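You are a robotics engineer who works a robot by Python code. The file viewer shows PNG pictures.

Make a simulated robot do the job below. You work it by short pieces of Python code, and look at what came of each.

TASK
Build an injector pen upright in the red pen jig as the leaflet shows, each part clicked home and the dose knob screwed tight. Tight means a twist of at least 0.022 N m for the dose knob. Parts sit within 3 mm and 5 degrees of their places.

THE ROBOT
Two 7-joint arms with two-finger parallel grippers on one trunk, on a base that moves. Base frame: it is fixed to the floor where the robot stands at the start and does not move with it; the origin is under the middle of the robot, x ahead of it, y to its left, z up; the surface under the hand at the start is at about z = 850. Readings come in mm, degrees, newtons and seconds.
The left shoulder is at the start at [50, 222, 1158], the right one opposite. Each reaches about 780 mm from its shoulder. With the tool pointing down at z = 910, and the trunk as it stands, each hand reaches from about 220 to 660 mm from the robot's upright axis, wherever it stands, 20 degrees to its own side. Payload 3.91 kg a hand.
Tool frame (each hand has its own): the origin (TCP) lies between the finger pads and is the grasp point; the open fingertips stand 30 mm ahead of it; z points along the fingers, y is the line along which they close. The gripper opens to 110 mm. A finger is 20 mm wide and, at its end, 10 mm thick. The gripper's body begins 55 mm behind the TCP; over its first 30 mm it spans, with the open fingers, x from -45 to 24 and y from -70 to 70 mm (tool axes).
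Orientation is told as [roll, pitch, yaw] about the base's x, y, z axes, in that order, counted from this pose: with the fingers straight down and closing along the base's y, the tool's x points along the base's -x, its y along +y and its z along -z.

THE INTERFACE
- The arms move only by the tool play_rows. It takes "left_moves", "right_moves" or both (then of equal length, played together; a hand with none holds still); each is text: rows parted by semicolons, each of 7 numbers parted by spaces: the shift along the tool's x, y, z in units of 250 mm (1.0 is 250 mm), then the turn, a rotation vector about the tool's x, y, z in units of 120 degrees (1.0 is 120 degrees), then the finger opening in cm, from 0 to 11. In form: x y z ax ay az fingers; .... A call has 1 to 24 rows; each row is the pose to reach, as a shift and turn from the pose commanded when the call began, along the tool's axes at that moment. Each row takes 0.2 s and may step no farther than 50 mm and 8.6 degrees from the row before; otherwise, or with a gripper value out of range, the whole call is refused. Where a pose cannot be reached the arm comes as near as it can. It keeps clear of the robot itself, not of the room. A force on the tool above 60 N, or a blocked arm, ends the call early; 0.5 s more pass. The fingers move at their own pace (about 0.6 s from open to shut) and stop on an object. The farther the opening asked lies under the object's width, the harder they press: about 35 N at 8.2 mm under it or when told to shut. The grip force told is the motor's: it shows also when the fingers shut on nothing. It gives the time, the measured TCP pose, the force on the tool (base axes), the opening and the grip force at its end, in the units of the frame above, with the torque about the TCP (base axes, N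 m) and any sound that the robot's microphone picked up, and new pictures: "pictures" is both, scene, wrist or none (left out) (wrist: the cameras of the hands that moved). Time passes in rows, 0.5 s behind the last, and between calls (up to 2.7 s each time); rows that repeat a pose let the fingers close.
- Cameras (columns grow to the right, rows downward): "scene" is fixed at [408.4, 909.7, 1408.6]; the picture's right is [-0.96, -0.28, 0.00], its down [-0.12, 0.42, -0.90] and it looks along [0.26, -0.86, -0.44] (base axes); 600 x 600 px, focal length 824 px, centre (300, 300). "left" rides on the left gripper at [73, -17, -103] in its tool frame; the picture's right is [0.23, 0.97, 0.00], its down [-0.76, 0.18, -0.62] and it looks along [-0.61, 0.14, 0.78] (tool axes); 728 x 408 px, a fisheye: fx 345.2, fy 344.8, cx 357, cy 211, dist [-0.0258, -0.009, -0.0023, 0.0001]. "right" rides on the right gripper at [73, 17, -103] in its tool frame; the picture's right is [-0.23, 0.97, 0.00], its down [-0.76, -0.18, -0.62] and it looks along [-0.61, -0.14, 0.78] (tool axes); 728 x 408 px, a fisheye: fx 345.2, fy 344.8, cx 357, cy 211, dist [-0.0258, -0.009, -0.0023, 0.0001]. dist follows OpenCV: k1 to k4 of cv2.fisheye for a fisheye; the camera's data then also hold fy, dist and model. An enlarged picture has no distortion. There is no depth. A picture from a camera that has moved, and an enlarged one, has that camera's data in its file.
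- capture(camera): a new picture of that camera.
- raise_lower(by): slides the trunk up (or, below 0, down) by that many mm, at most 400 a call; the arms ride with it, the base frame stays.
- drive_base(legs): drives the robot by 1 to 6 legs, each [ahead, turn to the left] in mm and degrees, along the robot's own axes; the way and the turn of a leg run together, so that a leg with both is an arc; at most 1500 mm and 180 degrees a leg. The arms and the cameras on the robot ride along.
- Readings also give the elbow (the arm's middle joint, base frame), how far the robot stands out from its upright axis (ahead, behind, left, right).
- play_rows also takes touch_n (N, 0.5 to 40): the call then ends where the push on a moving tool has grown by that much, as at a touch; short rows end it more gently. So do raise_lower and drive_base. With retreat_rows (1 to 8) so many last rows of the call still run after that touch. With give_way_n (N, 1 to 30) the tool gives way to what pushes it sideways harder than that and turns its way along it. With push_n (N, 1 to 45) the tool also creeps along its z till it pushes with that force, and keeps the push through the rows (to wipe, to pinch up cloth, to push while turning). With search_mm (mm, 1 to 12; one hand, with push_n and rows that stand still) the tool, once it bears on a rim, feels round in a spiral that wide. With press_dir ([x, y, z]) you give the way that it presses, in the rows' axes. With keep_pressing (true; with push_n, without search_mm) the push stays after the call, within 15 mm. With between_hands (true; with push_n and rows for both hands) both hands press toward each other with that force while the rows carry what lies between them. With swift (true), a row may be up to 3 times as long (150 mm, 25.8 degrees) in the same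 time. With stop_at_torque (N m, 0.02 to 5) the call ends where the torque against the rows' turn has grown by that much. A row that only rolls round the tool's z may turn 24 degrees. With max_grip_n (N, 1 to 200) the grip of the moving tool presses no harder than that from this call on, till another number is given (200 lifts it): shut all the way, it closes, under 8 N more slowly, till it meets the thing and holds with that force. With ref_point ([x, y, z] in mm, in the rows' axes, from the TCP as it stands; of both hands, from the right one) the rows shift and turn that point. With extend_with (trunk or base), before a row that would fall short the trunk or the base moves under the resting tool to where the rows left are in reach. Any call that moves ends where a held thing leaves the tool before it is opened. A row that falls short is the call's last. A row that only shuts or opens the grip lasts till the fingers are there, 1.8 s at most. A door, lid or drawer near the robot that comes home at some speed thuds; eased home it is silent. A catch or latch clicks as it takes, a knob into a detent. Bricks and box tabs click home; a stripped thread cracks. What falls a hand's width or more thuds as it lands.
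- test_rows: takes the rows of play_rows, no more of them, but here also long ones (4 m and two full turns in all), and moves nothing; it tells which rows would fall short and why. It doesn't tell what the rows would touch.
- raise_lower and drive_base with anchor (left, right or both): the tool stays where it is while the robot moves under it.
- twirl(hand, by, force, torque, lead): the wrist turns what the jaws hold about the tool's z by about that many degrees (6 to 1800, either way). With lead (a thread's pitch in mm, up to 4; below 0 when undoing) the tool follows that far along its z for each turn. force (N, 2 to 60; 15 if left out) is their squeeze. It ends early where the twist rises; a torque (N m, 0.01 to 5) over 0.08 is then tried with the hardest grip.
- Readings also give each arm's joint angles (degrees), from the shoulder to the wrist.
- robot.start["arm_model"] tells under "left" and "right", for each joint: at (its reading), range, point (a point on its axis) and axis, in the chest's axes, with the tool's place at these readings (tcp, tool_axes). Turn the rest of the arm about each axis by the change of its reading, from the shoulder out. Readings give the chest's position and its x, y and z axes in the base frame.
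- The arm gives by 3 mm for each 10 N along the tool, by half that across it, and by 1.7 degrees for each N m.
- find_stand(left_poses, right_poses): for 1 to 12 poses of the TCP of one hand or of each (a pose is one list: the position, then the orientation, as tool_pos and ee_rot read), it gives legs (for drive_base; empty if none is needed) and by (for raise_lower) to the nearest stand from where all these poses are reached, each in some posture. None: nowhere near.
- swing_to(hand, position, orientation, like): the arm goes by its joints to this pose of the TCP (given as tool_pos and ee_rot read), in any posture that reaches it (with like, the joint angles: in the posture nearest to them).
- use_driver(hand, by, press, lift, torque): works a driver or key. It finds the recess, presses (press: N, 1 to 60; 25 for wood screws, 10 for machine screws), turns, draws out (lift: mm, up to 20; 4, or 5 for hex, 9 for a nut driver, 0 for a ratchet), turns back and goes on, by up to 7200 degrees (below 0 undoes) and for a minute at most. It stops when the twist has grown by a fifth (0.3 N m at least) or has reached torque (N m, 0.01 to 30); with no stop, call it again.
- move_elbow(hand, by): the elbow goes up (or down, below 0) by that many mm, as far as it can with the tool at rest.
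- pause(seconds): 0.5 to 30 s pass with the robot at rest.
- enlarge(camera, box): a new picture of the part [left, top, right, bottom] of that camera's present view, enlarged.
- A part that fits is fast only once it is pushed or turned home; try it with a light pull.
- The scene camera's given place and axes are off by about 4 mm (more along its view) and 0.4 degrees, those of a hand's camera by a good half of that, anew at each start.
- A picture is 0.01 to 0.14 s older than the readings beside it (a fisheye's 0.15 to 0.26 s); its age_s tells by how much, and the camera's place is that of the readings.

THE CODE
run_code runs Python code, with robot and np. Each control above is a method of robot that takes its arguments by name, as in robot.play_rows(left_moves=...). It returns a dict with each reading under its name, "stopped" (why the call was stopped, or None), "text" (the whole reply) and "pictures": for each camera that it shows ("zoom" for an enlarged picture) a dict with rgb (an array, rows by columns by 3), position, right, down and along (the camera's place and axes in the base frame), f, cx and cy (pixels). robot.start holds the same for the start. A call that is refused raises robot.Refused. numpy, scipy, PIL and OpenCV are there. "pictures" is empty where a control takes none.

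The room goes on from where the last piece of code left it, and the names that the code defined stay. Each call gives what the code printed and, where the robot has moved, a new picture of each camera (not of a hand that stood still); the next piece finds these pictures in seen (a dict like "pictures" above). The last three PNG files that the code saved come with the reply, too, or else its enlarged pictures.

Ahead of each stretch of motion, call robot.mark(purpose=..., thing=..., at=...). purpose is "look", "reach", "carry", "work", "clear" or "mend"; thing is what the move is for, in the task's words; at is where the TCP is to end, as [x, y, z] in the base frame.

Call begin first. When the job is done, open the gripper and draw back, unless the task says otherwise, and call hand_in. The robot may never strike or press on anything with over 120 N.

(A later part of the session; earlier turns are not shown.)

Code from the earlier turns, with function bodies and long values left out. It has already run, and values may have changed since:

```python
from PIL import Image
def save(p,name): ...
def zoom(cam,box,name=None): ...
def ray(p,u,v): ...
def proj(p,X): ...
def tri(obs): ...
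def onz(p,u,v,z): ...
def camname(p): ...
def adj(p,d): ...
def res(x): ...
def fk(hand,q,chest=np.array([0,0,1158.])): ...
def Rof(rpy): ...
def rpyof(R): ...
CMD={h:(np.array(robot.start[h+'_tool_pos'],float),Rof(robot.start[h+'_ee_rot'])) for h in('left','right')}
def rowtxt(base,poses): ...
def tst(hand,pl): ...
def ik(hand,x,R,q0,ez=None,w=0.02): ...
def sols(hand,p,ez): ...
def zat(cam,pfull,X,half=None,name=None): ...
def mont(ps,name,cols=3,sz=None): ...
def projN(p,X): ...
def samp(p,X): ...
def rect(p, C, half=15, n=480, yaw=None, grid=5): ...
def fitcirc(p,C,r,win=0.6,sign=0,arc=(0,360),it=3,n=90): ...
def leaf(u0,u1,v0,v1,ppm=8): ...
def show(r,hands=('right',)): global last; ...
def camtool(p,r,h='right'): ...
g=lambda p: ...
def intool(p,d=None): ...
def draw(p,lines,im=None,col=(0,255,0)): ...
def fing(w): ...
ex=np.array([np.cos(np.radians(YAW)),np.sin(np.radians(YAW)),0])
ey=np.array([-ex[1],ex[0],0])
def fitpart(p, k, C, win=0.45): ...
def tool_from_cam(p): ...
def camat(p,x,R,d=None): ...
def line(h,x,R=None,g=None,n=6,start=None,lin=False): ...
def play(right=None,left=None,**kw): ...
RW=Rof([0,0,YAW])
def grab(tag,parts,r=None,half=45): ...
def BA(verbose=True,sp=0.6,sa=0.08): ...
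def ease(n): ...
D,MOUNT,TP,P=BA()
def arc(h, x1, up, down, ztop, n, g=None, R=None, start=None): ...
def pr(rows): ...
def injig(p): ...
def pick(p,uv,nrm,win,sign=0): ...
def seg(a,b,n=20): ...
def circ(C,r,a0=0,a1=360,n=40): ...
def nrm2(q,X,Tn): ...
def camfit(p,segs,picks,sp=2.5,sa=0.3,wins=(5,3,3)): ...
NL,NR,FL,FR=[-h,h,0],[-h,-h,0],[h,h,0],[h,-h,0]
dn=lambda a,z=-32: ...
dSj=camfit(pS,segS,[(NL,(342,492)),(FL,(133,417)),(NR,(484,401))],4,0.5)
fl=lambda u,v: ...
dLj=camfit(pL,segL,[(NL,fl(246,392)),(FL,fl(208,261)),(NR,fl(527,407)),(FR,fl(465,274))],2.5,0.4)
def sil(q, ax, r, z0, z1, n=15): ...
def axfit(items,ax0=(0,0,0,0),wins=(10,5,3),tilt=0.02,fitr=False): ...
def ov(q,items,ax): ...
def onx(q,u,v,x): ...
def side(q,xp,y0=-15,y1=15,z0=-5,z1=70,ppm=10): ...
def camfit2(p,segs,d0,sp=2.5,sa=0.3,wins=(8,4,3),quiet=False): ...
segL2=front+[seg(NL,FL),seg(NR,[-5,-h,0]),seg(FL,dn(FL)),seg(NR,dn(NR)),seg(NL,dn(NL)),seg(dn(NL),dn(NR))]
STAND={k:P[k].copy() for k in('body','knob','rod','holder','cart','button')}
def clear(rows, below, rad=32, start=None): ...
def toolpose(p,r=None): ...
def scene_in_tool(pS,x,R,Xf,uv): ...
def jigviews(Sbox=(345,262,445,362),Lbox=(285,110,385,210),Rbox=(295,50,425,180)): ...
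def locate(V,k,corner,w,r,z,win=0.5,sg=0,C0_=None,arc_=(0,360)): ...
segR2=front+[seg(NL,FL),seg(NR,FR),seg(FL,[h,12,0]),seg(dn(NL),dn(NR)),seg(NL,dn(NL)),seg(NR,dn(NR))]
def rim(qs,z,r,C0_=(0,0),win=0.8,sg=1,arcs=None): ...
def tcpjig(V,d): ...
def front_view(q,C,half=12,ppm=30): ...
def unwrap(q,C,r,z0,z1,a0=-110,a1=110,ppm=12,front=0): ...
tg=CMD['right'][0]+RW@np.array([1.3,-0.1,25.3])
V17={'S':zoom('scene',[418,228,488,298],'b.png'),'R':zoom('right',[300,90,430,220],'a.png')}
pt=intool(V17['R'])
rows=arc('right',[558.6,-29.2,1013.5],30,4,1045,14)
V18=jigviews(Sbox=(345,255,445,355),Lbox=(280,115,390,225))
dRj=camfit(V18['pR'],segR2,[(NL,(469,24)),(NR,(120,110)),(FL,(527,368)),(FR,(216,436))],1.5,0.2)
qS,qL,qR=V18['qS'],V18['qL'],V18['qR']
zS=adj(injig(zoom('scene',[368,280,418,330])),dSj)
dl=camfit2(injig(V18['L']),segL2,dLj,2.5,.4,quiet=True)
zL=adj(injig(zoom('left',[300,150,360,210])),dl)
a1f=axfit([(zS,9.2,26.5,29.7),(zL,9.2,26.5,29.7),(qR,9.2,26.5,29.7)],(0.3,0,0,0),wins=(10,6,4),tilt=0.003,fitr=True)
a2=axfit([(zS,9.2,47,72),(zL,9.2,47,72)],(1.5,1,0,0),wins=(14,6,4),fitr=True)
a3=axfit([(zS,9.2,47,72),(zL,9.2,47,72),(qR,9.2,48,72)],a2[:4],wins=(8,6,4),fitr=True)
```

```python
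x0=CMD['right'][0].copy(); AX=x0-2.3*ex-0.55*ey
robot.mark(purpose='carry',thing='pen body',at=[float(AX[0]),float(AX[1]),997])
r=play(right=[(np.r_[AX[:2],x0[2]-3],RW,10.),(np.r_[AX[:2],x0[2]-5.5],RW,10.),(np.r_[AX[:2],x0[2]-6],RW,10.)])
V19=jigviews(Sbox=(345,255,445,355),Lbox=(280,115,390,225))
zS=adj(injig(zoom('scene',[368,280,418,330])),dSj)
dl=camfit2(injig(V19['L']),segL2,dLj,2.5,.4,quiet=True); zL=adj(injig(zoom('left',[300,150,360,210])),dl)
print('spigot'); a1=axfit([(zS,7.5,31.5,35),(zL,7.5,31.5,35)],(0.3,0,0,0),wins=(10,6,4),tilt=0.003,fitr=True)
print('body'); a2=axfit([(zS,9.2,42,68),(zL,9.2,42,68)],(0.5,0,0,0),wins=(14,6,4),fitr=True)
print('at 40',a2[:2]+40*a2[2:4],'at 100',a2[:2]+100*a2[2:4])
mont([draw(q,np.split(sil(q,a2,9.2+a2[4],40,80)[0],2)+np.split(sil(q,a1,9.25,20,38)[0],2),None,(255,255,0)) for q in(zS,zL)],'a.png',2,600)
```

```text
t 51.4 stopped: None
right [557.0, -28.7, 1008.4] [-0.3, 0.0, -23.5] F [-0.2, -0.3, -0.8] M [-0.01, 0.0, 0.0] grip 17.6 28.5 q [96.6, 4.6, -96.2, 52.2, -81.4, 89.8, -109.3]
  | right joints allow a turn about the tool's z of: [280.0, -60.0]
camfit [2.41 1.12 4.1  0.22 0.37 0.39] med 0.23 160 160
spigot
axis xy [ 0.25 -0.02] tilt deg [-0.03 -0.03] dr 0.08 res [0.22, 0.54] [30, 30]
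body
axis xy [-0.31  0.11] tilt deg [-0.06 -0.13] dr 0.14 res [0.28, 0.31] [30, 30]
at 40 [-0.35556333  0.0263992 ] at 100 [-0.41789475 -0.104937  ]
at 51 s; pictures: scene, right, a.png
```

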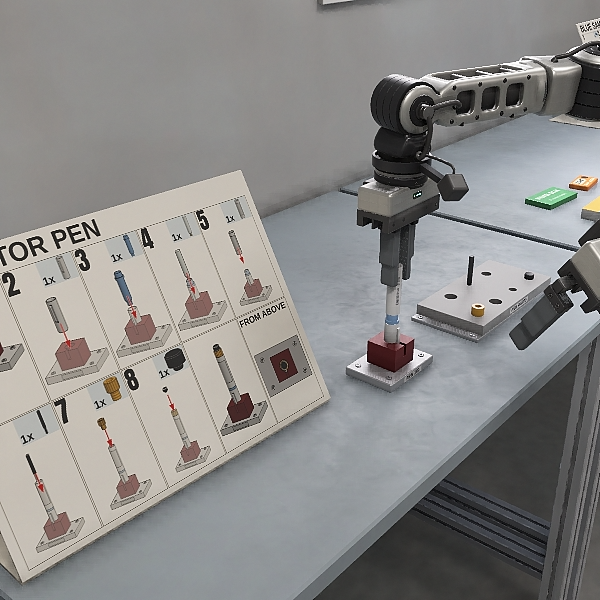

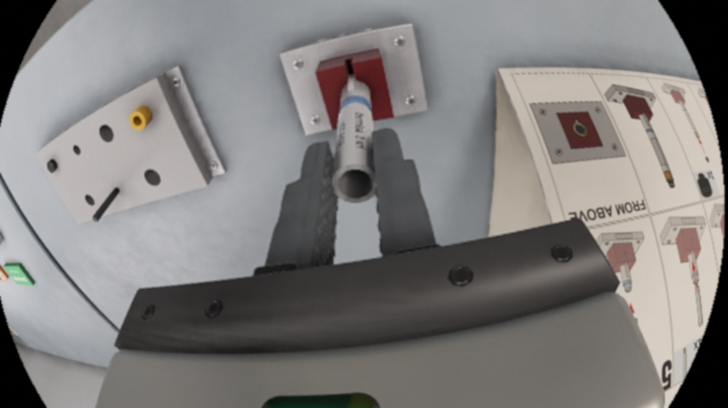

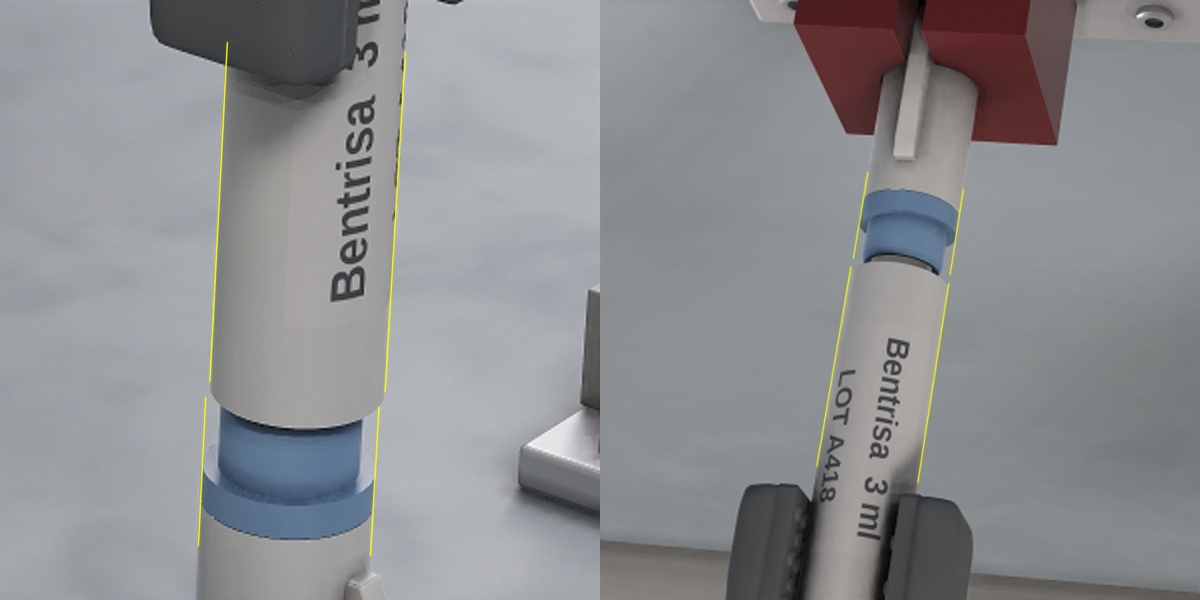

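```python
x0=CMD['right'][0].copy(); AX=x0+0.5*ex
zs=x0[2]-np.array([1,2.5,4.5,7,9.5,12,14,16,18,20,22])
robot.mark(purpose='work',thing='pen body',at=[float(AX[0]),float(AX[1]),997.5])
r=play(right=[(np.r_[AX[:2],z],RW,10.) for z in zs],touch_n=20)
if r['stopped']: CMD['right']=(np.r_[AX[:2],r['right_tool_pos'][2]-0.6*r['right_force'][2]],RW)
zoom('scene',[360,270,430,340],'b.png'); p=zoom('left',[290,135,370,215]); Image.fromarray(p['rgb'][::-1,::-1]).save('c.png')
```

```text
t 54.4 stopped: stopped in row 11 (right hand): the force on the tool changed by as much as was asked; the commanded pose now lies on the row's line, as far along as the tool got
right [559.0, -28.0, 999.3] [-0.3, -0.2, -23.5] F [-0.4, 0.0, 3.5] M [-0.05, -0.01, -0.03] grip 17.6 28.6 q [95.6, 4.3, -96.5, 51.8, -82.1, 88.9, -109.5]
  | right joints allow a turn about the tool's z of: [280.0, -60.0]
  | heard: snap
  | stopped in row 11 (right hand): the force on the tool changed by as much as was asked; the commanded pose now lies on the row's line, as far along as the tool got
at 54 s; pictures: scene, right, b.png, c.png
```

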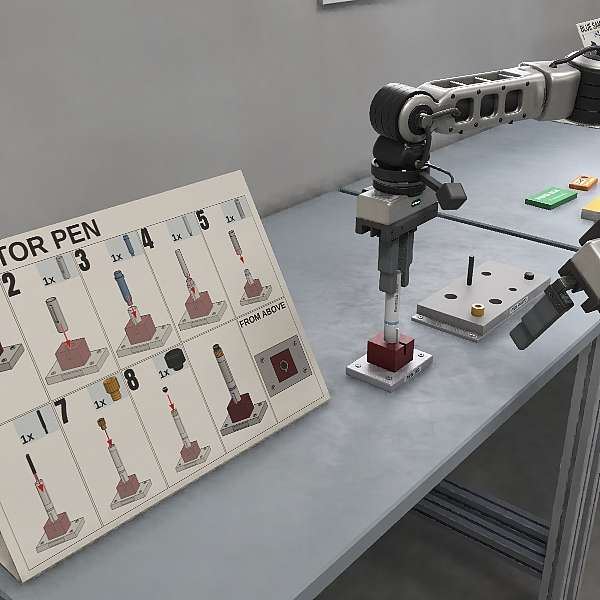

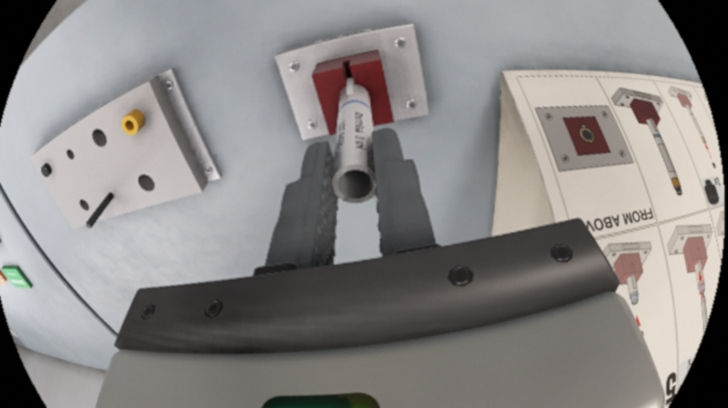

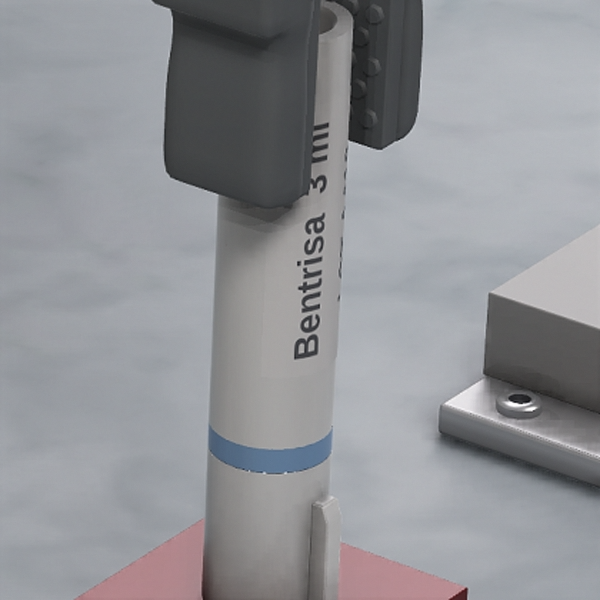

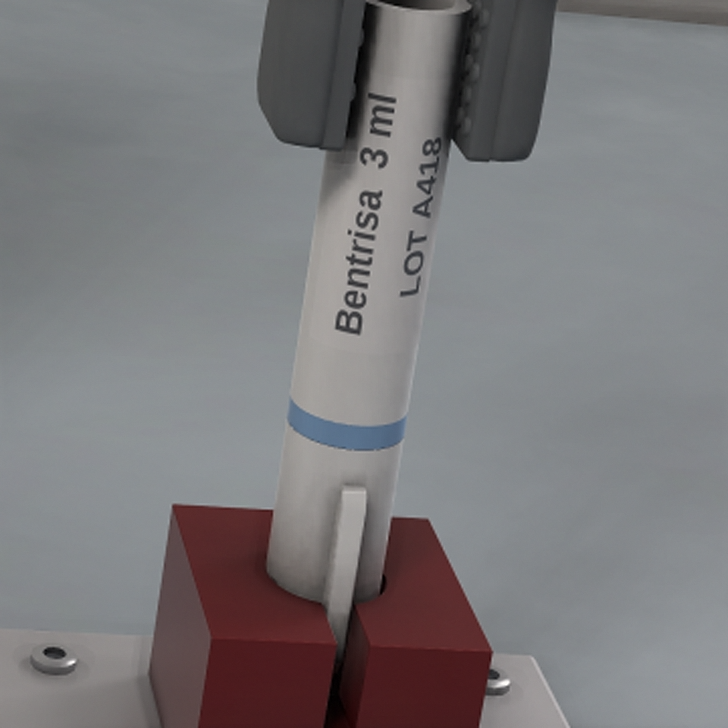

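```python
x0=CMD['right'][0].copy()
robot.mark(purpose='clear',thing='pen body',at=[float(a) for a in x0])
r=play(right=[(x0+[0,0,1.5],RW,28)])
CMD['right']=(np.r_[(CMD['right'][0][:2]+np.array(r['right_tool_pos'][:2]))/2,r['right_tool_pos'][2]],RW)
STAND.pop('pen')
rows=arc('right',[P['rod'][0]-1.0,P['rod'][1]+0.8,956],30,8,1025,15,g=28); clear(rows,30)
rows=[(x,R,28 if i<5 else max(20,28-2*(i-4))) for i,(x,R,_) in enumerate(rows)]; pr(rows[:6])
robot.mark(purpose='reach',thing='black piston rod',at=[482,-279.5,942])
r=play(right=rows)
V20={'S':zoom('scene',[436,220,506,290],'b.png'),'R':zoom('right',[305,90,405,190],'a.png')}
V20['J']=zoom('scene',[350,262,440,352],'c.png')
```

```text
t 55.1 stopped: None
right [557.9, -27.5, 999.2] [-0.3, -0.1, -23.5] F [-0.4, 0.4, 0.3] M [0.0, -0.01, 0.01] grip 28.4 0.0 q [95.7, 4.4, -96.4, 51.9, -82.0, 89.0, -109.4]
  | right joints allow a turn about the tool's z of: [280.0, -60.0]
clear {'rod': 7.3} max step 43.0
[[ 557.3  -28.2 1002.    28. ]
 [ 557.3  -28.2 1010.6   28. ]
 [ 557.3  -28.2 1024.4   28. ]
 [ 550.4  -51.2 1029.5   28. ]
 [ 539.3  -88.3 1027.6   28. ]
 [ 527.2 -128.7 1023.8   26. ]]
t 58.4 stopped: None
right [482.8, -280.6, 955.1] [0.2, 0.1, -23.4] F [0.4, 0.3, 0.9] M [0.01, 0.02, 0.02] grip 20.3 0.1 q [94.9, 52.1, -100.2, 91.4, -87.0, 83.5, -117.7]
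  | right joints allow a turn about the tool's z of: [290.0, -50.0]
at 58 s; pictures: scene, right, b.png, a.png, c.png
```

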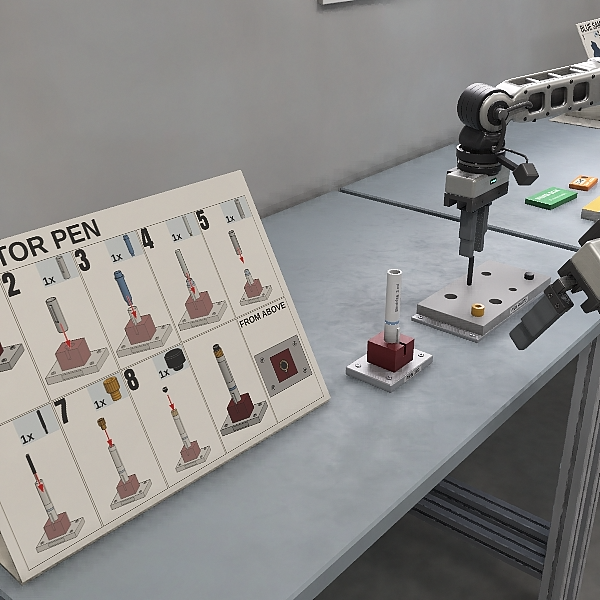

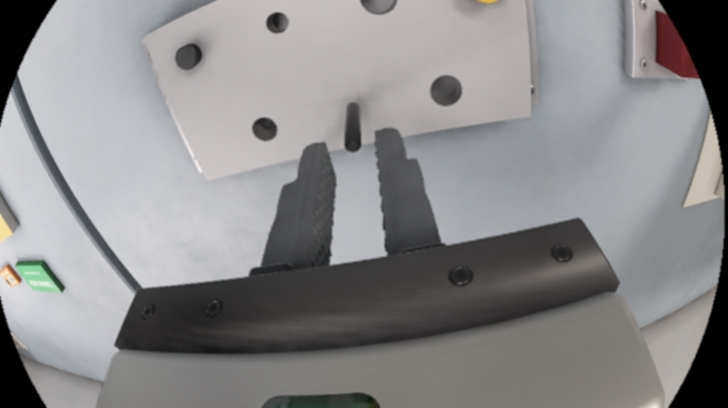

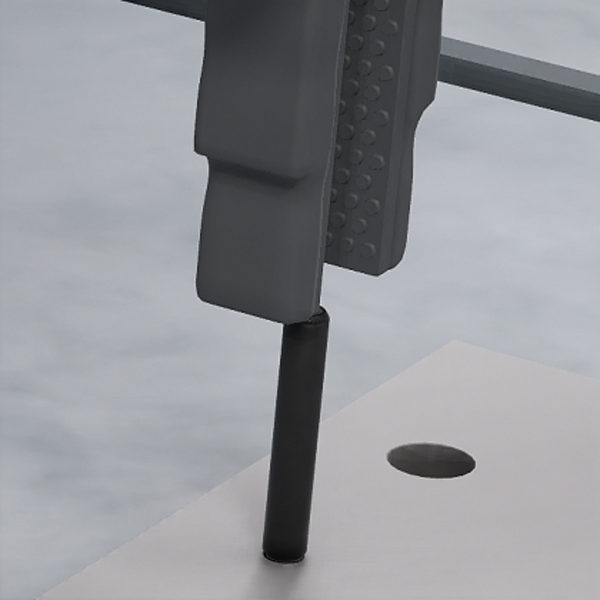

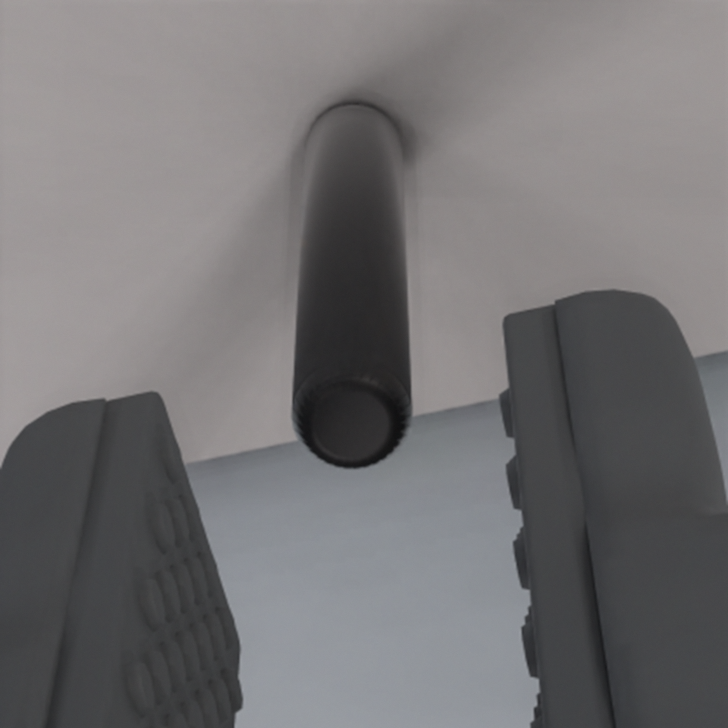

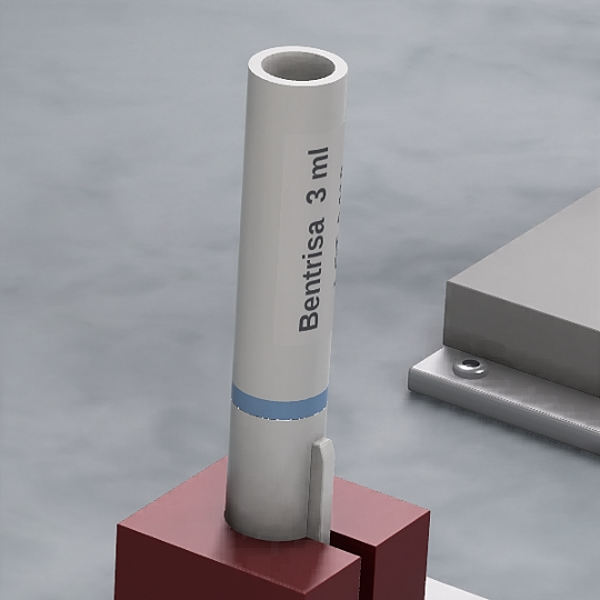

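```python
pt=intool(V20['R']); c=onz(pt,352,424,36); print(c)
X=locate(V20,'rod',(378,276),20.3,2.6,36,0.3,-1,c)
print(onz(pt,352,424,X[2]))
```

```text
[ 1.73747446 -0.4799359  36.        ]
ray fit [ 1.62 -0.64 36.  ] 2.593 0.035 -> z by size 36.4
shift [ 0.8  -0.6  -0.46]
tri [ 1.98 -0.54 35.27] [0.01, 0.01]  by map [ 0.71 -1.13 36.18]
[ 2.11159325 -0.38364149 35.27124663]
at 58 s; pictures: a.png
```

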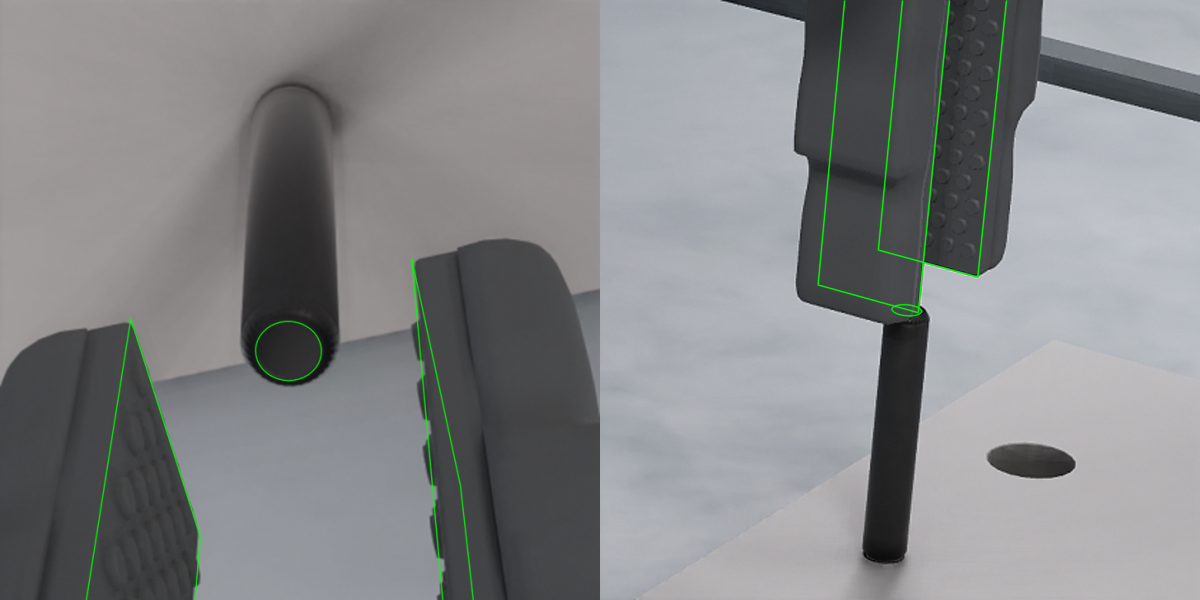

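```python
tg=CMD['right'][0]+RW@np.array([1.8,-0.5,12.4]); print(tg)
rows=line('right',tg,RW,17,n=4); rows.append((tg,RW,3.0))
robot.mark(purpose='reach',thing='black piston rod',at=[float(a) for a in tg])
r=play(right=rows)
V21={'S':zoom('scene',[436,220,506,290],'b.png'),'R':zoom('right',[305,90,405,190],'a.png')}
```

```text
[ 480.23477698 -279.24823757  943.6       ]
t 59.9 stopped: None
right [479.8, -279.6, 941.9] [0.1, 0.0, -23.4] F [-0.2, -1.1, 0.1] M [0.0, 0.0, 0.0] grip 7.0 15.7 q [93.6, 52.4, -100.6, 92.1, -88.0, 82.1, -117.2]
  | right joints allow a turn about the tool's z of: [290.0, -50.0]
at 60 s; pictures: scene, right, b.png, a.png
```

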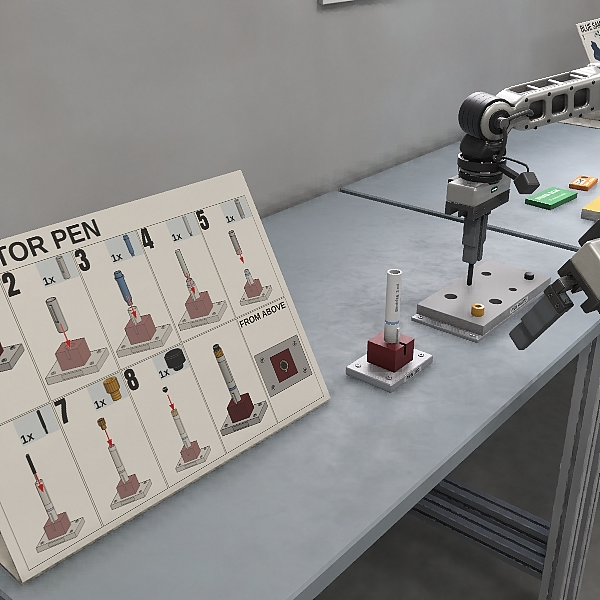

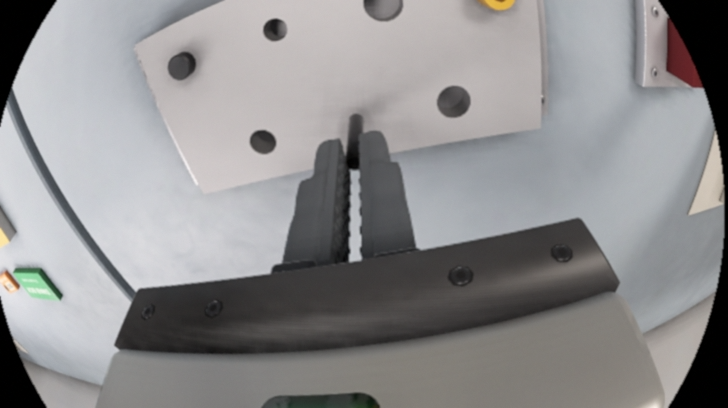

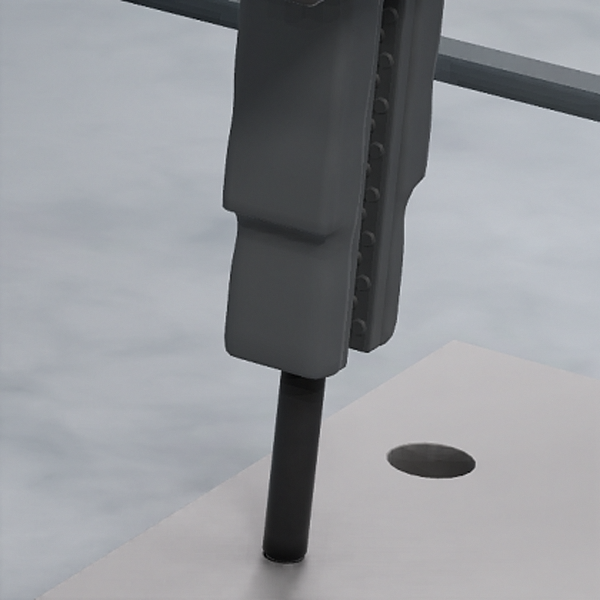

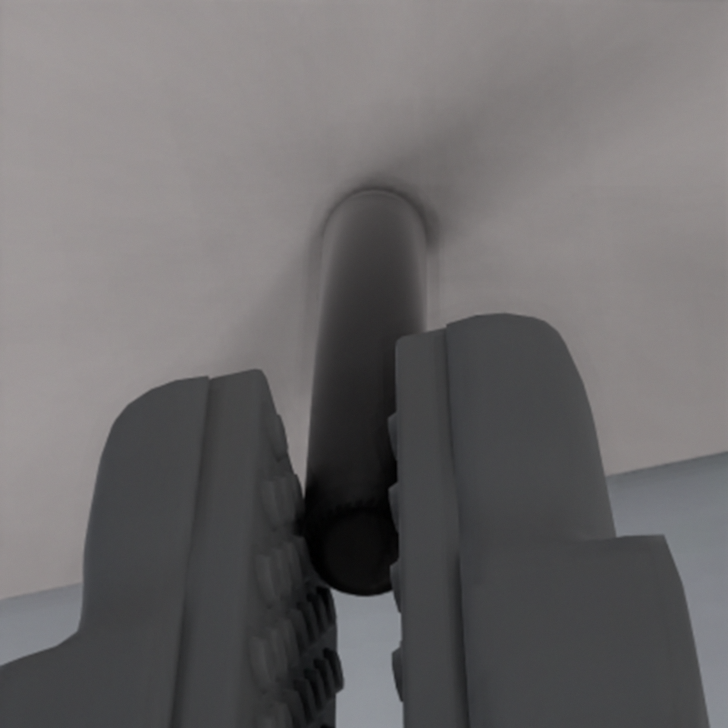

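```python
CMD['right']=(CMD['right'][0]+[0,0,-1.2],RW)
STAND.pop('rod'); STAND['pen']=np.array([559,-29,991.3])
rows=arc('right',[557.8,-28.6,1084],30,4,1112,17); clear(rows,87.5,rad=8)
print(robot.test_rows(right_moves=rowtxt(CMD['right'],rows))['text'])
```

```text
clear {'pen': 5.2} max step 41.4
every row is in reach
at 60 s; pictures: scene
```

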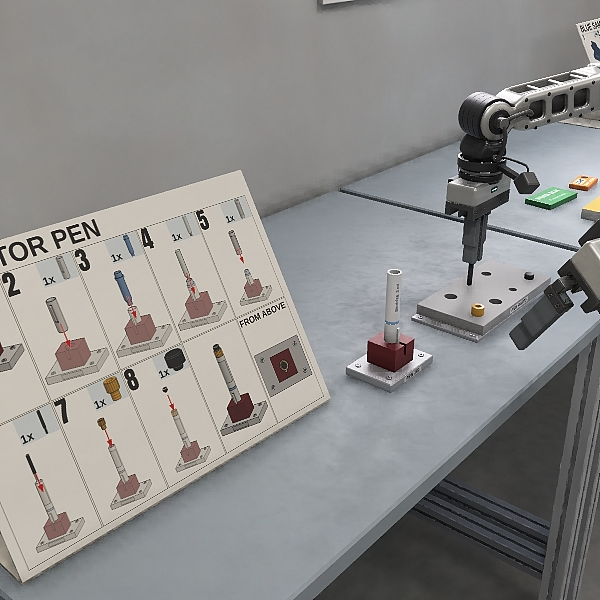

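```python
robot.mark(purpose='carry',thing='black piston rod',at=[557.8,-28.6,1022])
r=play(right=rows)
def topviews(Sbox,Lbox,Rbox=(310,70,400,160)):
    V=jigviews(Lbox=(290,100,380,190),Rbox=(300,25,420,145))
    dl=camfit2(injig(V['L']),segL2,dLj,2.5,.4,quiet=True)
    V['zS']=adj(injig(zoom('scene',list(Sbox))),dSj); V['zL']=adj(injig(zoom('left',list(Lbox))),dl); V['zR0']=zoom('right',list(Rbox))
    save(V['zR0'],'a.png'); save(V['zS'],'b.png'); Image.fromarray(V['zL']['rgb'][::-1,::-1]).save('c.png')
    return V
V22=topviews((360,212,430,282),(285,190,365,270))
```

```text
t 63.6 stopped: None
right [559.1, -29.0, 1083.2] [0.1, 0.0, -23.4] F [0.8, -0.4, 0.5] M [0.0, 0.02, -0.01] grip 7.0 15.5 q [103.3, 2.2, -92.5, 46.0, -79.0, 97.6, -112.3]
  | right joints allow a turn about the tool's z of: [290.0, -60.0]
camfit [2.48 0.84 3.92 0.27 0.33 0.38] med 0.24 160 160
at 64 s; pictures: scene, right, a.png, b.png, c.png
```

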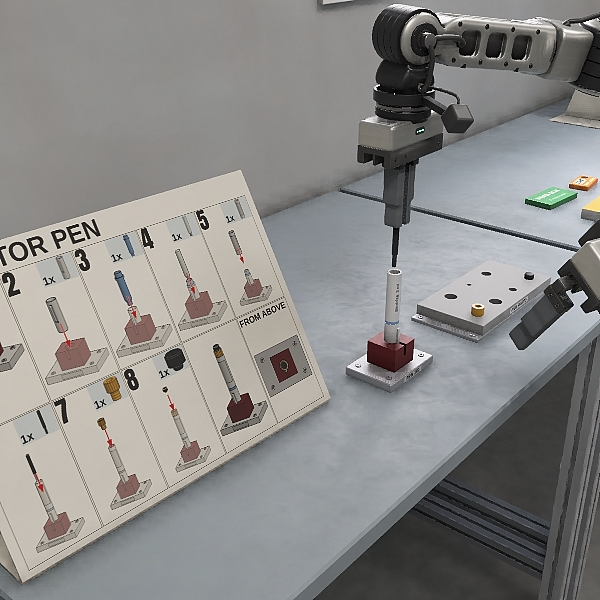

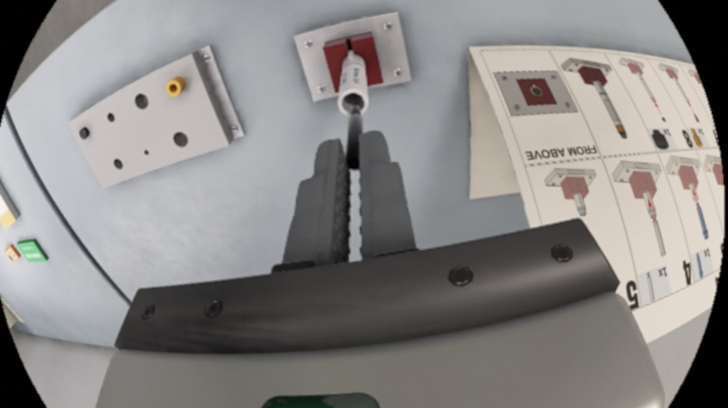

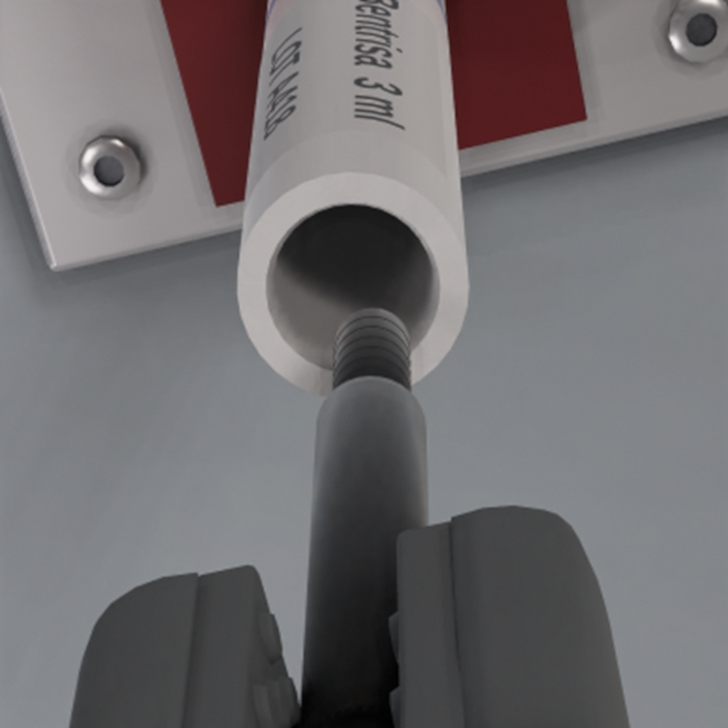

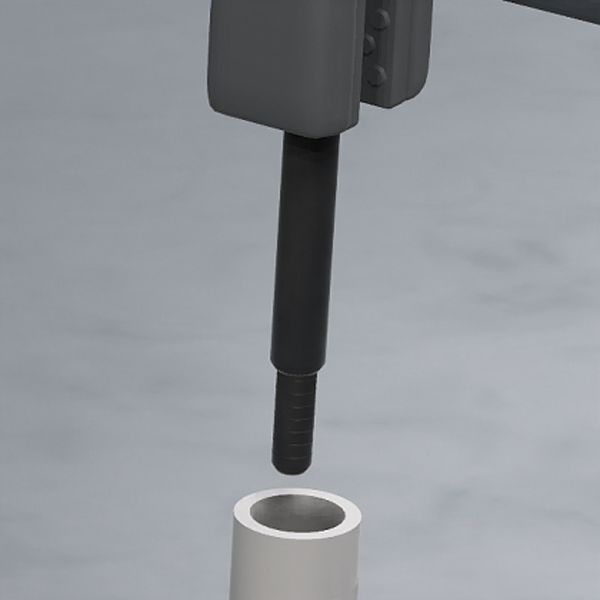

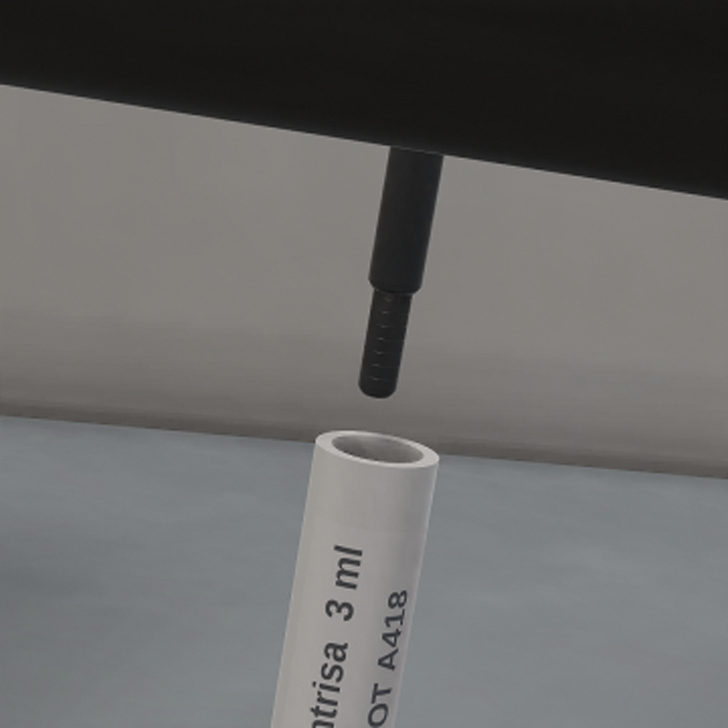

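```python
zS,zL=V22['zS'],V22['zL']
Xb,_=tri([(zS,298,513),(zL,*fl(377,448))]); print(Xb,_)
Xb=rim([zS,zL],Xb[2],6.94,Xb[:2],win=0.7)
a2=axfit([(zS,4.0,122,155),(zL,4.0,122,138)],(1.5,1.2,0,0),wins=(14,6,4),fitr=True,tilt=0.05)
print('at 104',a2[:2]+104*a2[2:4],'at 165',a2[:2]+165*a2[2:4])
a3=axfit([(zS,2.9,107,118),(zL,2.9,107,118)],a2[:4],wins=(8,6,4),fitr=True,tilt=0.05); print('thin at 112',a3[:2]+112*a3[2:4])
print('tip',tri([(zS,291,467),(zL,*fl(377,394))]))
x,R=V22['x'],V22['Rt']; qR=injig(camat(V22['zR0'],x,R)); C,rr,e=fitcirc(qR,onz(qR,354,292,Xb[2]),6.94,0.6,1,arc=(60,300)); print(C,rr)
qR['position']=qR['position']+(Xb-C)
a4=axfit([(zS,4.0,122,155),(zL,4.0,122,138),(qR,4.0,122,145)],a2[:4],wins=(14,6,4),fitr=True,tilt=0.05)
print('at 104',a4[:2]+104*a4[2:4],'at 165',a4[:2]+165*a4[2:4])
mont([draw(q,np.split(sil(q,a4,4+a4[4],100,160)[0],2)+[circ(Xb,6.94)[0]],None,(255,255,0)) for q in(qR,zS,zL)],'a.png',3,600)
```

```text
[-3.17517074e-02 -7.69334852e-02  9.66323423e+01] [0.15, 0.15]
  rim [-0.28  0.41 96.63] 6.97 0.037
  rim [-0.1  -0.22 96.63] 6.91 0.077
rim centre [ 0.16 -0.25 96.44] [0.15, 0.15]
axis xy [1.32 2.18] tilt deg [-0.28 -0.57] dr -0.07 res [0.24, 0.23] [30, 30]
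at 104 [0.80889942 1.14610781] at 165 [0.51049098 0.54099242]
axis xy [1.25 2.05] tilt deg [-0.27 -0.49] dr -0.06 res [0.27, 0.24] [30, 30]
thin at 112 [0.73166462 1.08045174]
tip (array([  0.80401568,   1.10124619, 104.43208005]), [0.44, 0.44])
[ 0.9826832   0.82729027 96.43792822] 6.828324577171591
axis xy [1.88 1.03] tilt deg [-0.62  0.07] dr -0.06 res [0.08, 1.61, 0.45] [30, 30, 27]
at 104 [0.75802753 1.14955489] at 165 [0.09929833 1.22221235]
at 64 s; pictures: a.png
```

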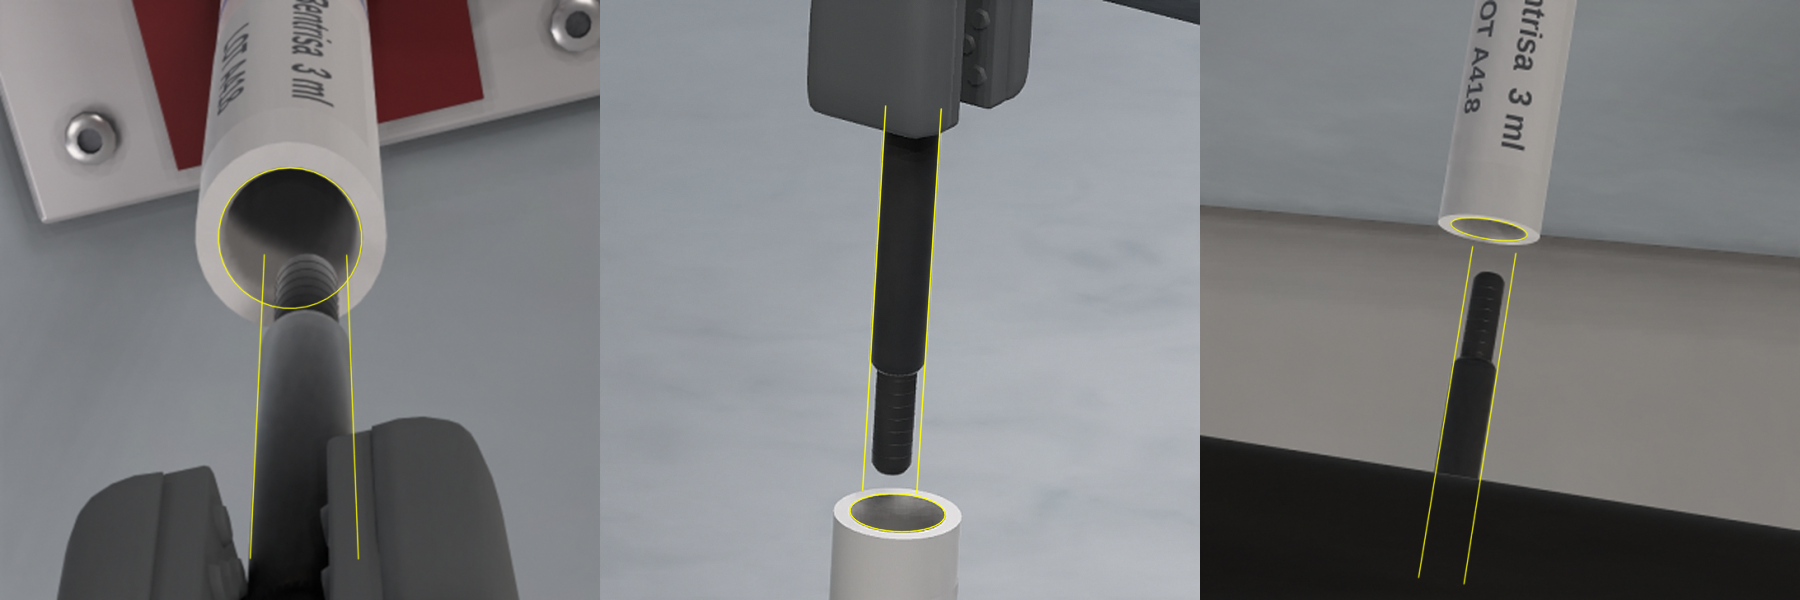

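```python
x0=CMD['right'][0].copy(); AX=x0-0.6*ex-1.2*ey
zs=x0[2]-np.r_[np.arange(4,60,5.),62,64,66,68]
robot.mark(purpose='carry',thing='black piston rod',at=[float(AX[0]),float(AX[1]),float(x0[2]-64)])
r=play(right=[(np.r_[AX[:2],z],RW,3.) for z in zs],touch_n=4)
if r['stopped']: CMD['right']=(np.r_[AX[:2],r['right_tool_pos'][2]-0.6*r['right_force'][2]],RW)
V23=topviews((360,232,430,302),(285,180,365,260),(310,90,400,180))
```

```text
t 67.5 stopped: stopped in row 16 (right hand): the force on the tool changed by as much as was asked; the commanded pose now lies on the row's line, as far along as the tool got
right [558.2, -29.7, 1020.1] [0.2, 0.1, -23.5] F [-0.8, -0.7, 1.1] M [-0.01, -0.02, -0.01] grip 7.0 16.0 q [97.4, 4.9, -94.6, 52.0, -81.7, 91.2, -109.6]
  | right joints allow a turn about the tool's z of: [280.0, -60.0]
  | stopped in row 16 (right hand): the force on the tool changed by as much as was asked; the commanded pose now lies on the row's line, as far along as the tool got
camfit [2.9  0.94 3.82 0.24 0.38 0.38] med 0.24 160 160
at 68 s; pictures: scene, right, a.png, b.png, c.png
```

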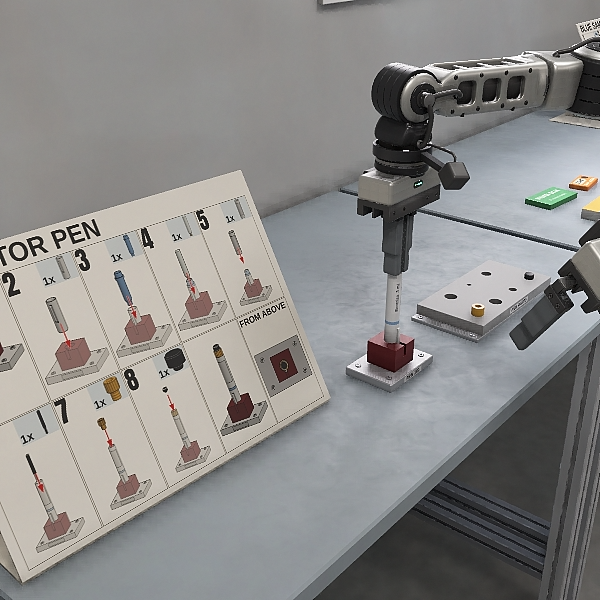

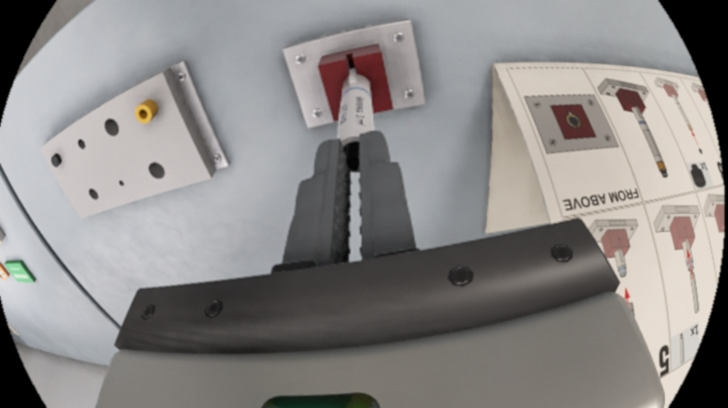

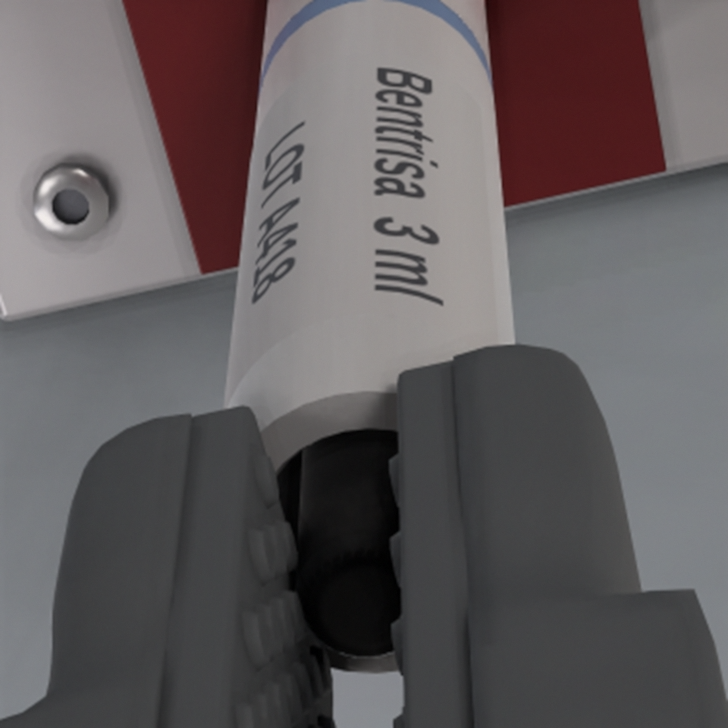

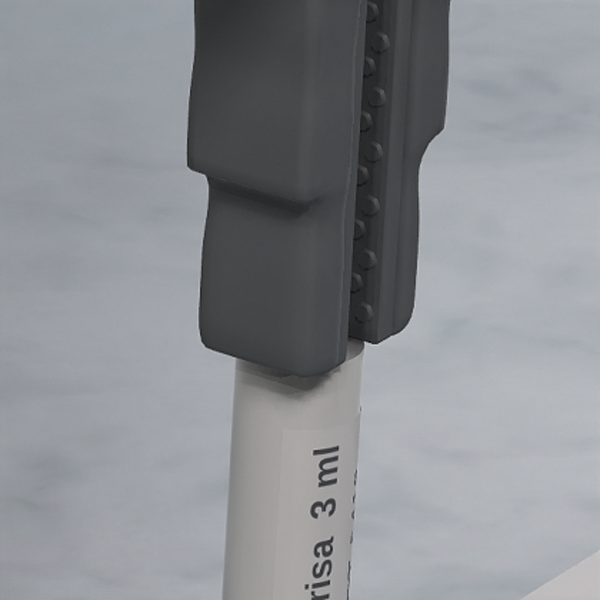

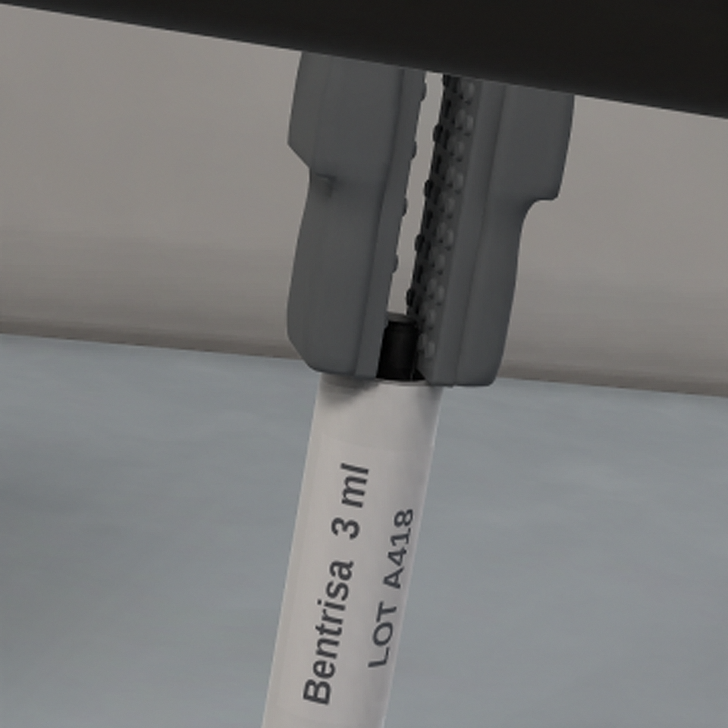

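```python
x0=CMD['right'][0].copy()
robot.mark(purpose='clear',thing='black piston rod',at=[float(x0[0]),float(x0[1]),float(x0[2]+14)])
r=play(right=[(x0+[0,0,0.5],RW,14)]+line('right',x0+[0,0,14],RW,16,n=3,start=(x0+[0,0,0.5],RW,14)))
V24=topviews((372,245,422,295),(295,195,355,255),(320,95,390,165))
```

```text
t 69.0 stopped: None
right [558.4, -30.5, 1032.9] [0.1, 0.0, -23.4] F [-0.6, -0.4, 0.0] M [0.0, -0.04, 0.0] grip 16.0 0.1 q [98.5, 4.4, -94.1, 51.0, -81.2, 92.6, -110.1]
  | right joints allow a turn about the tool's z of: [280.0, -60.0]
camfit [2.58 0.81 4.11 0.27 0.36 0.39] med 0.24 160 160
at 69 s; pictures: scene, right, a.png, b.png, c.png
```

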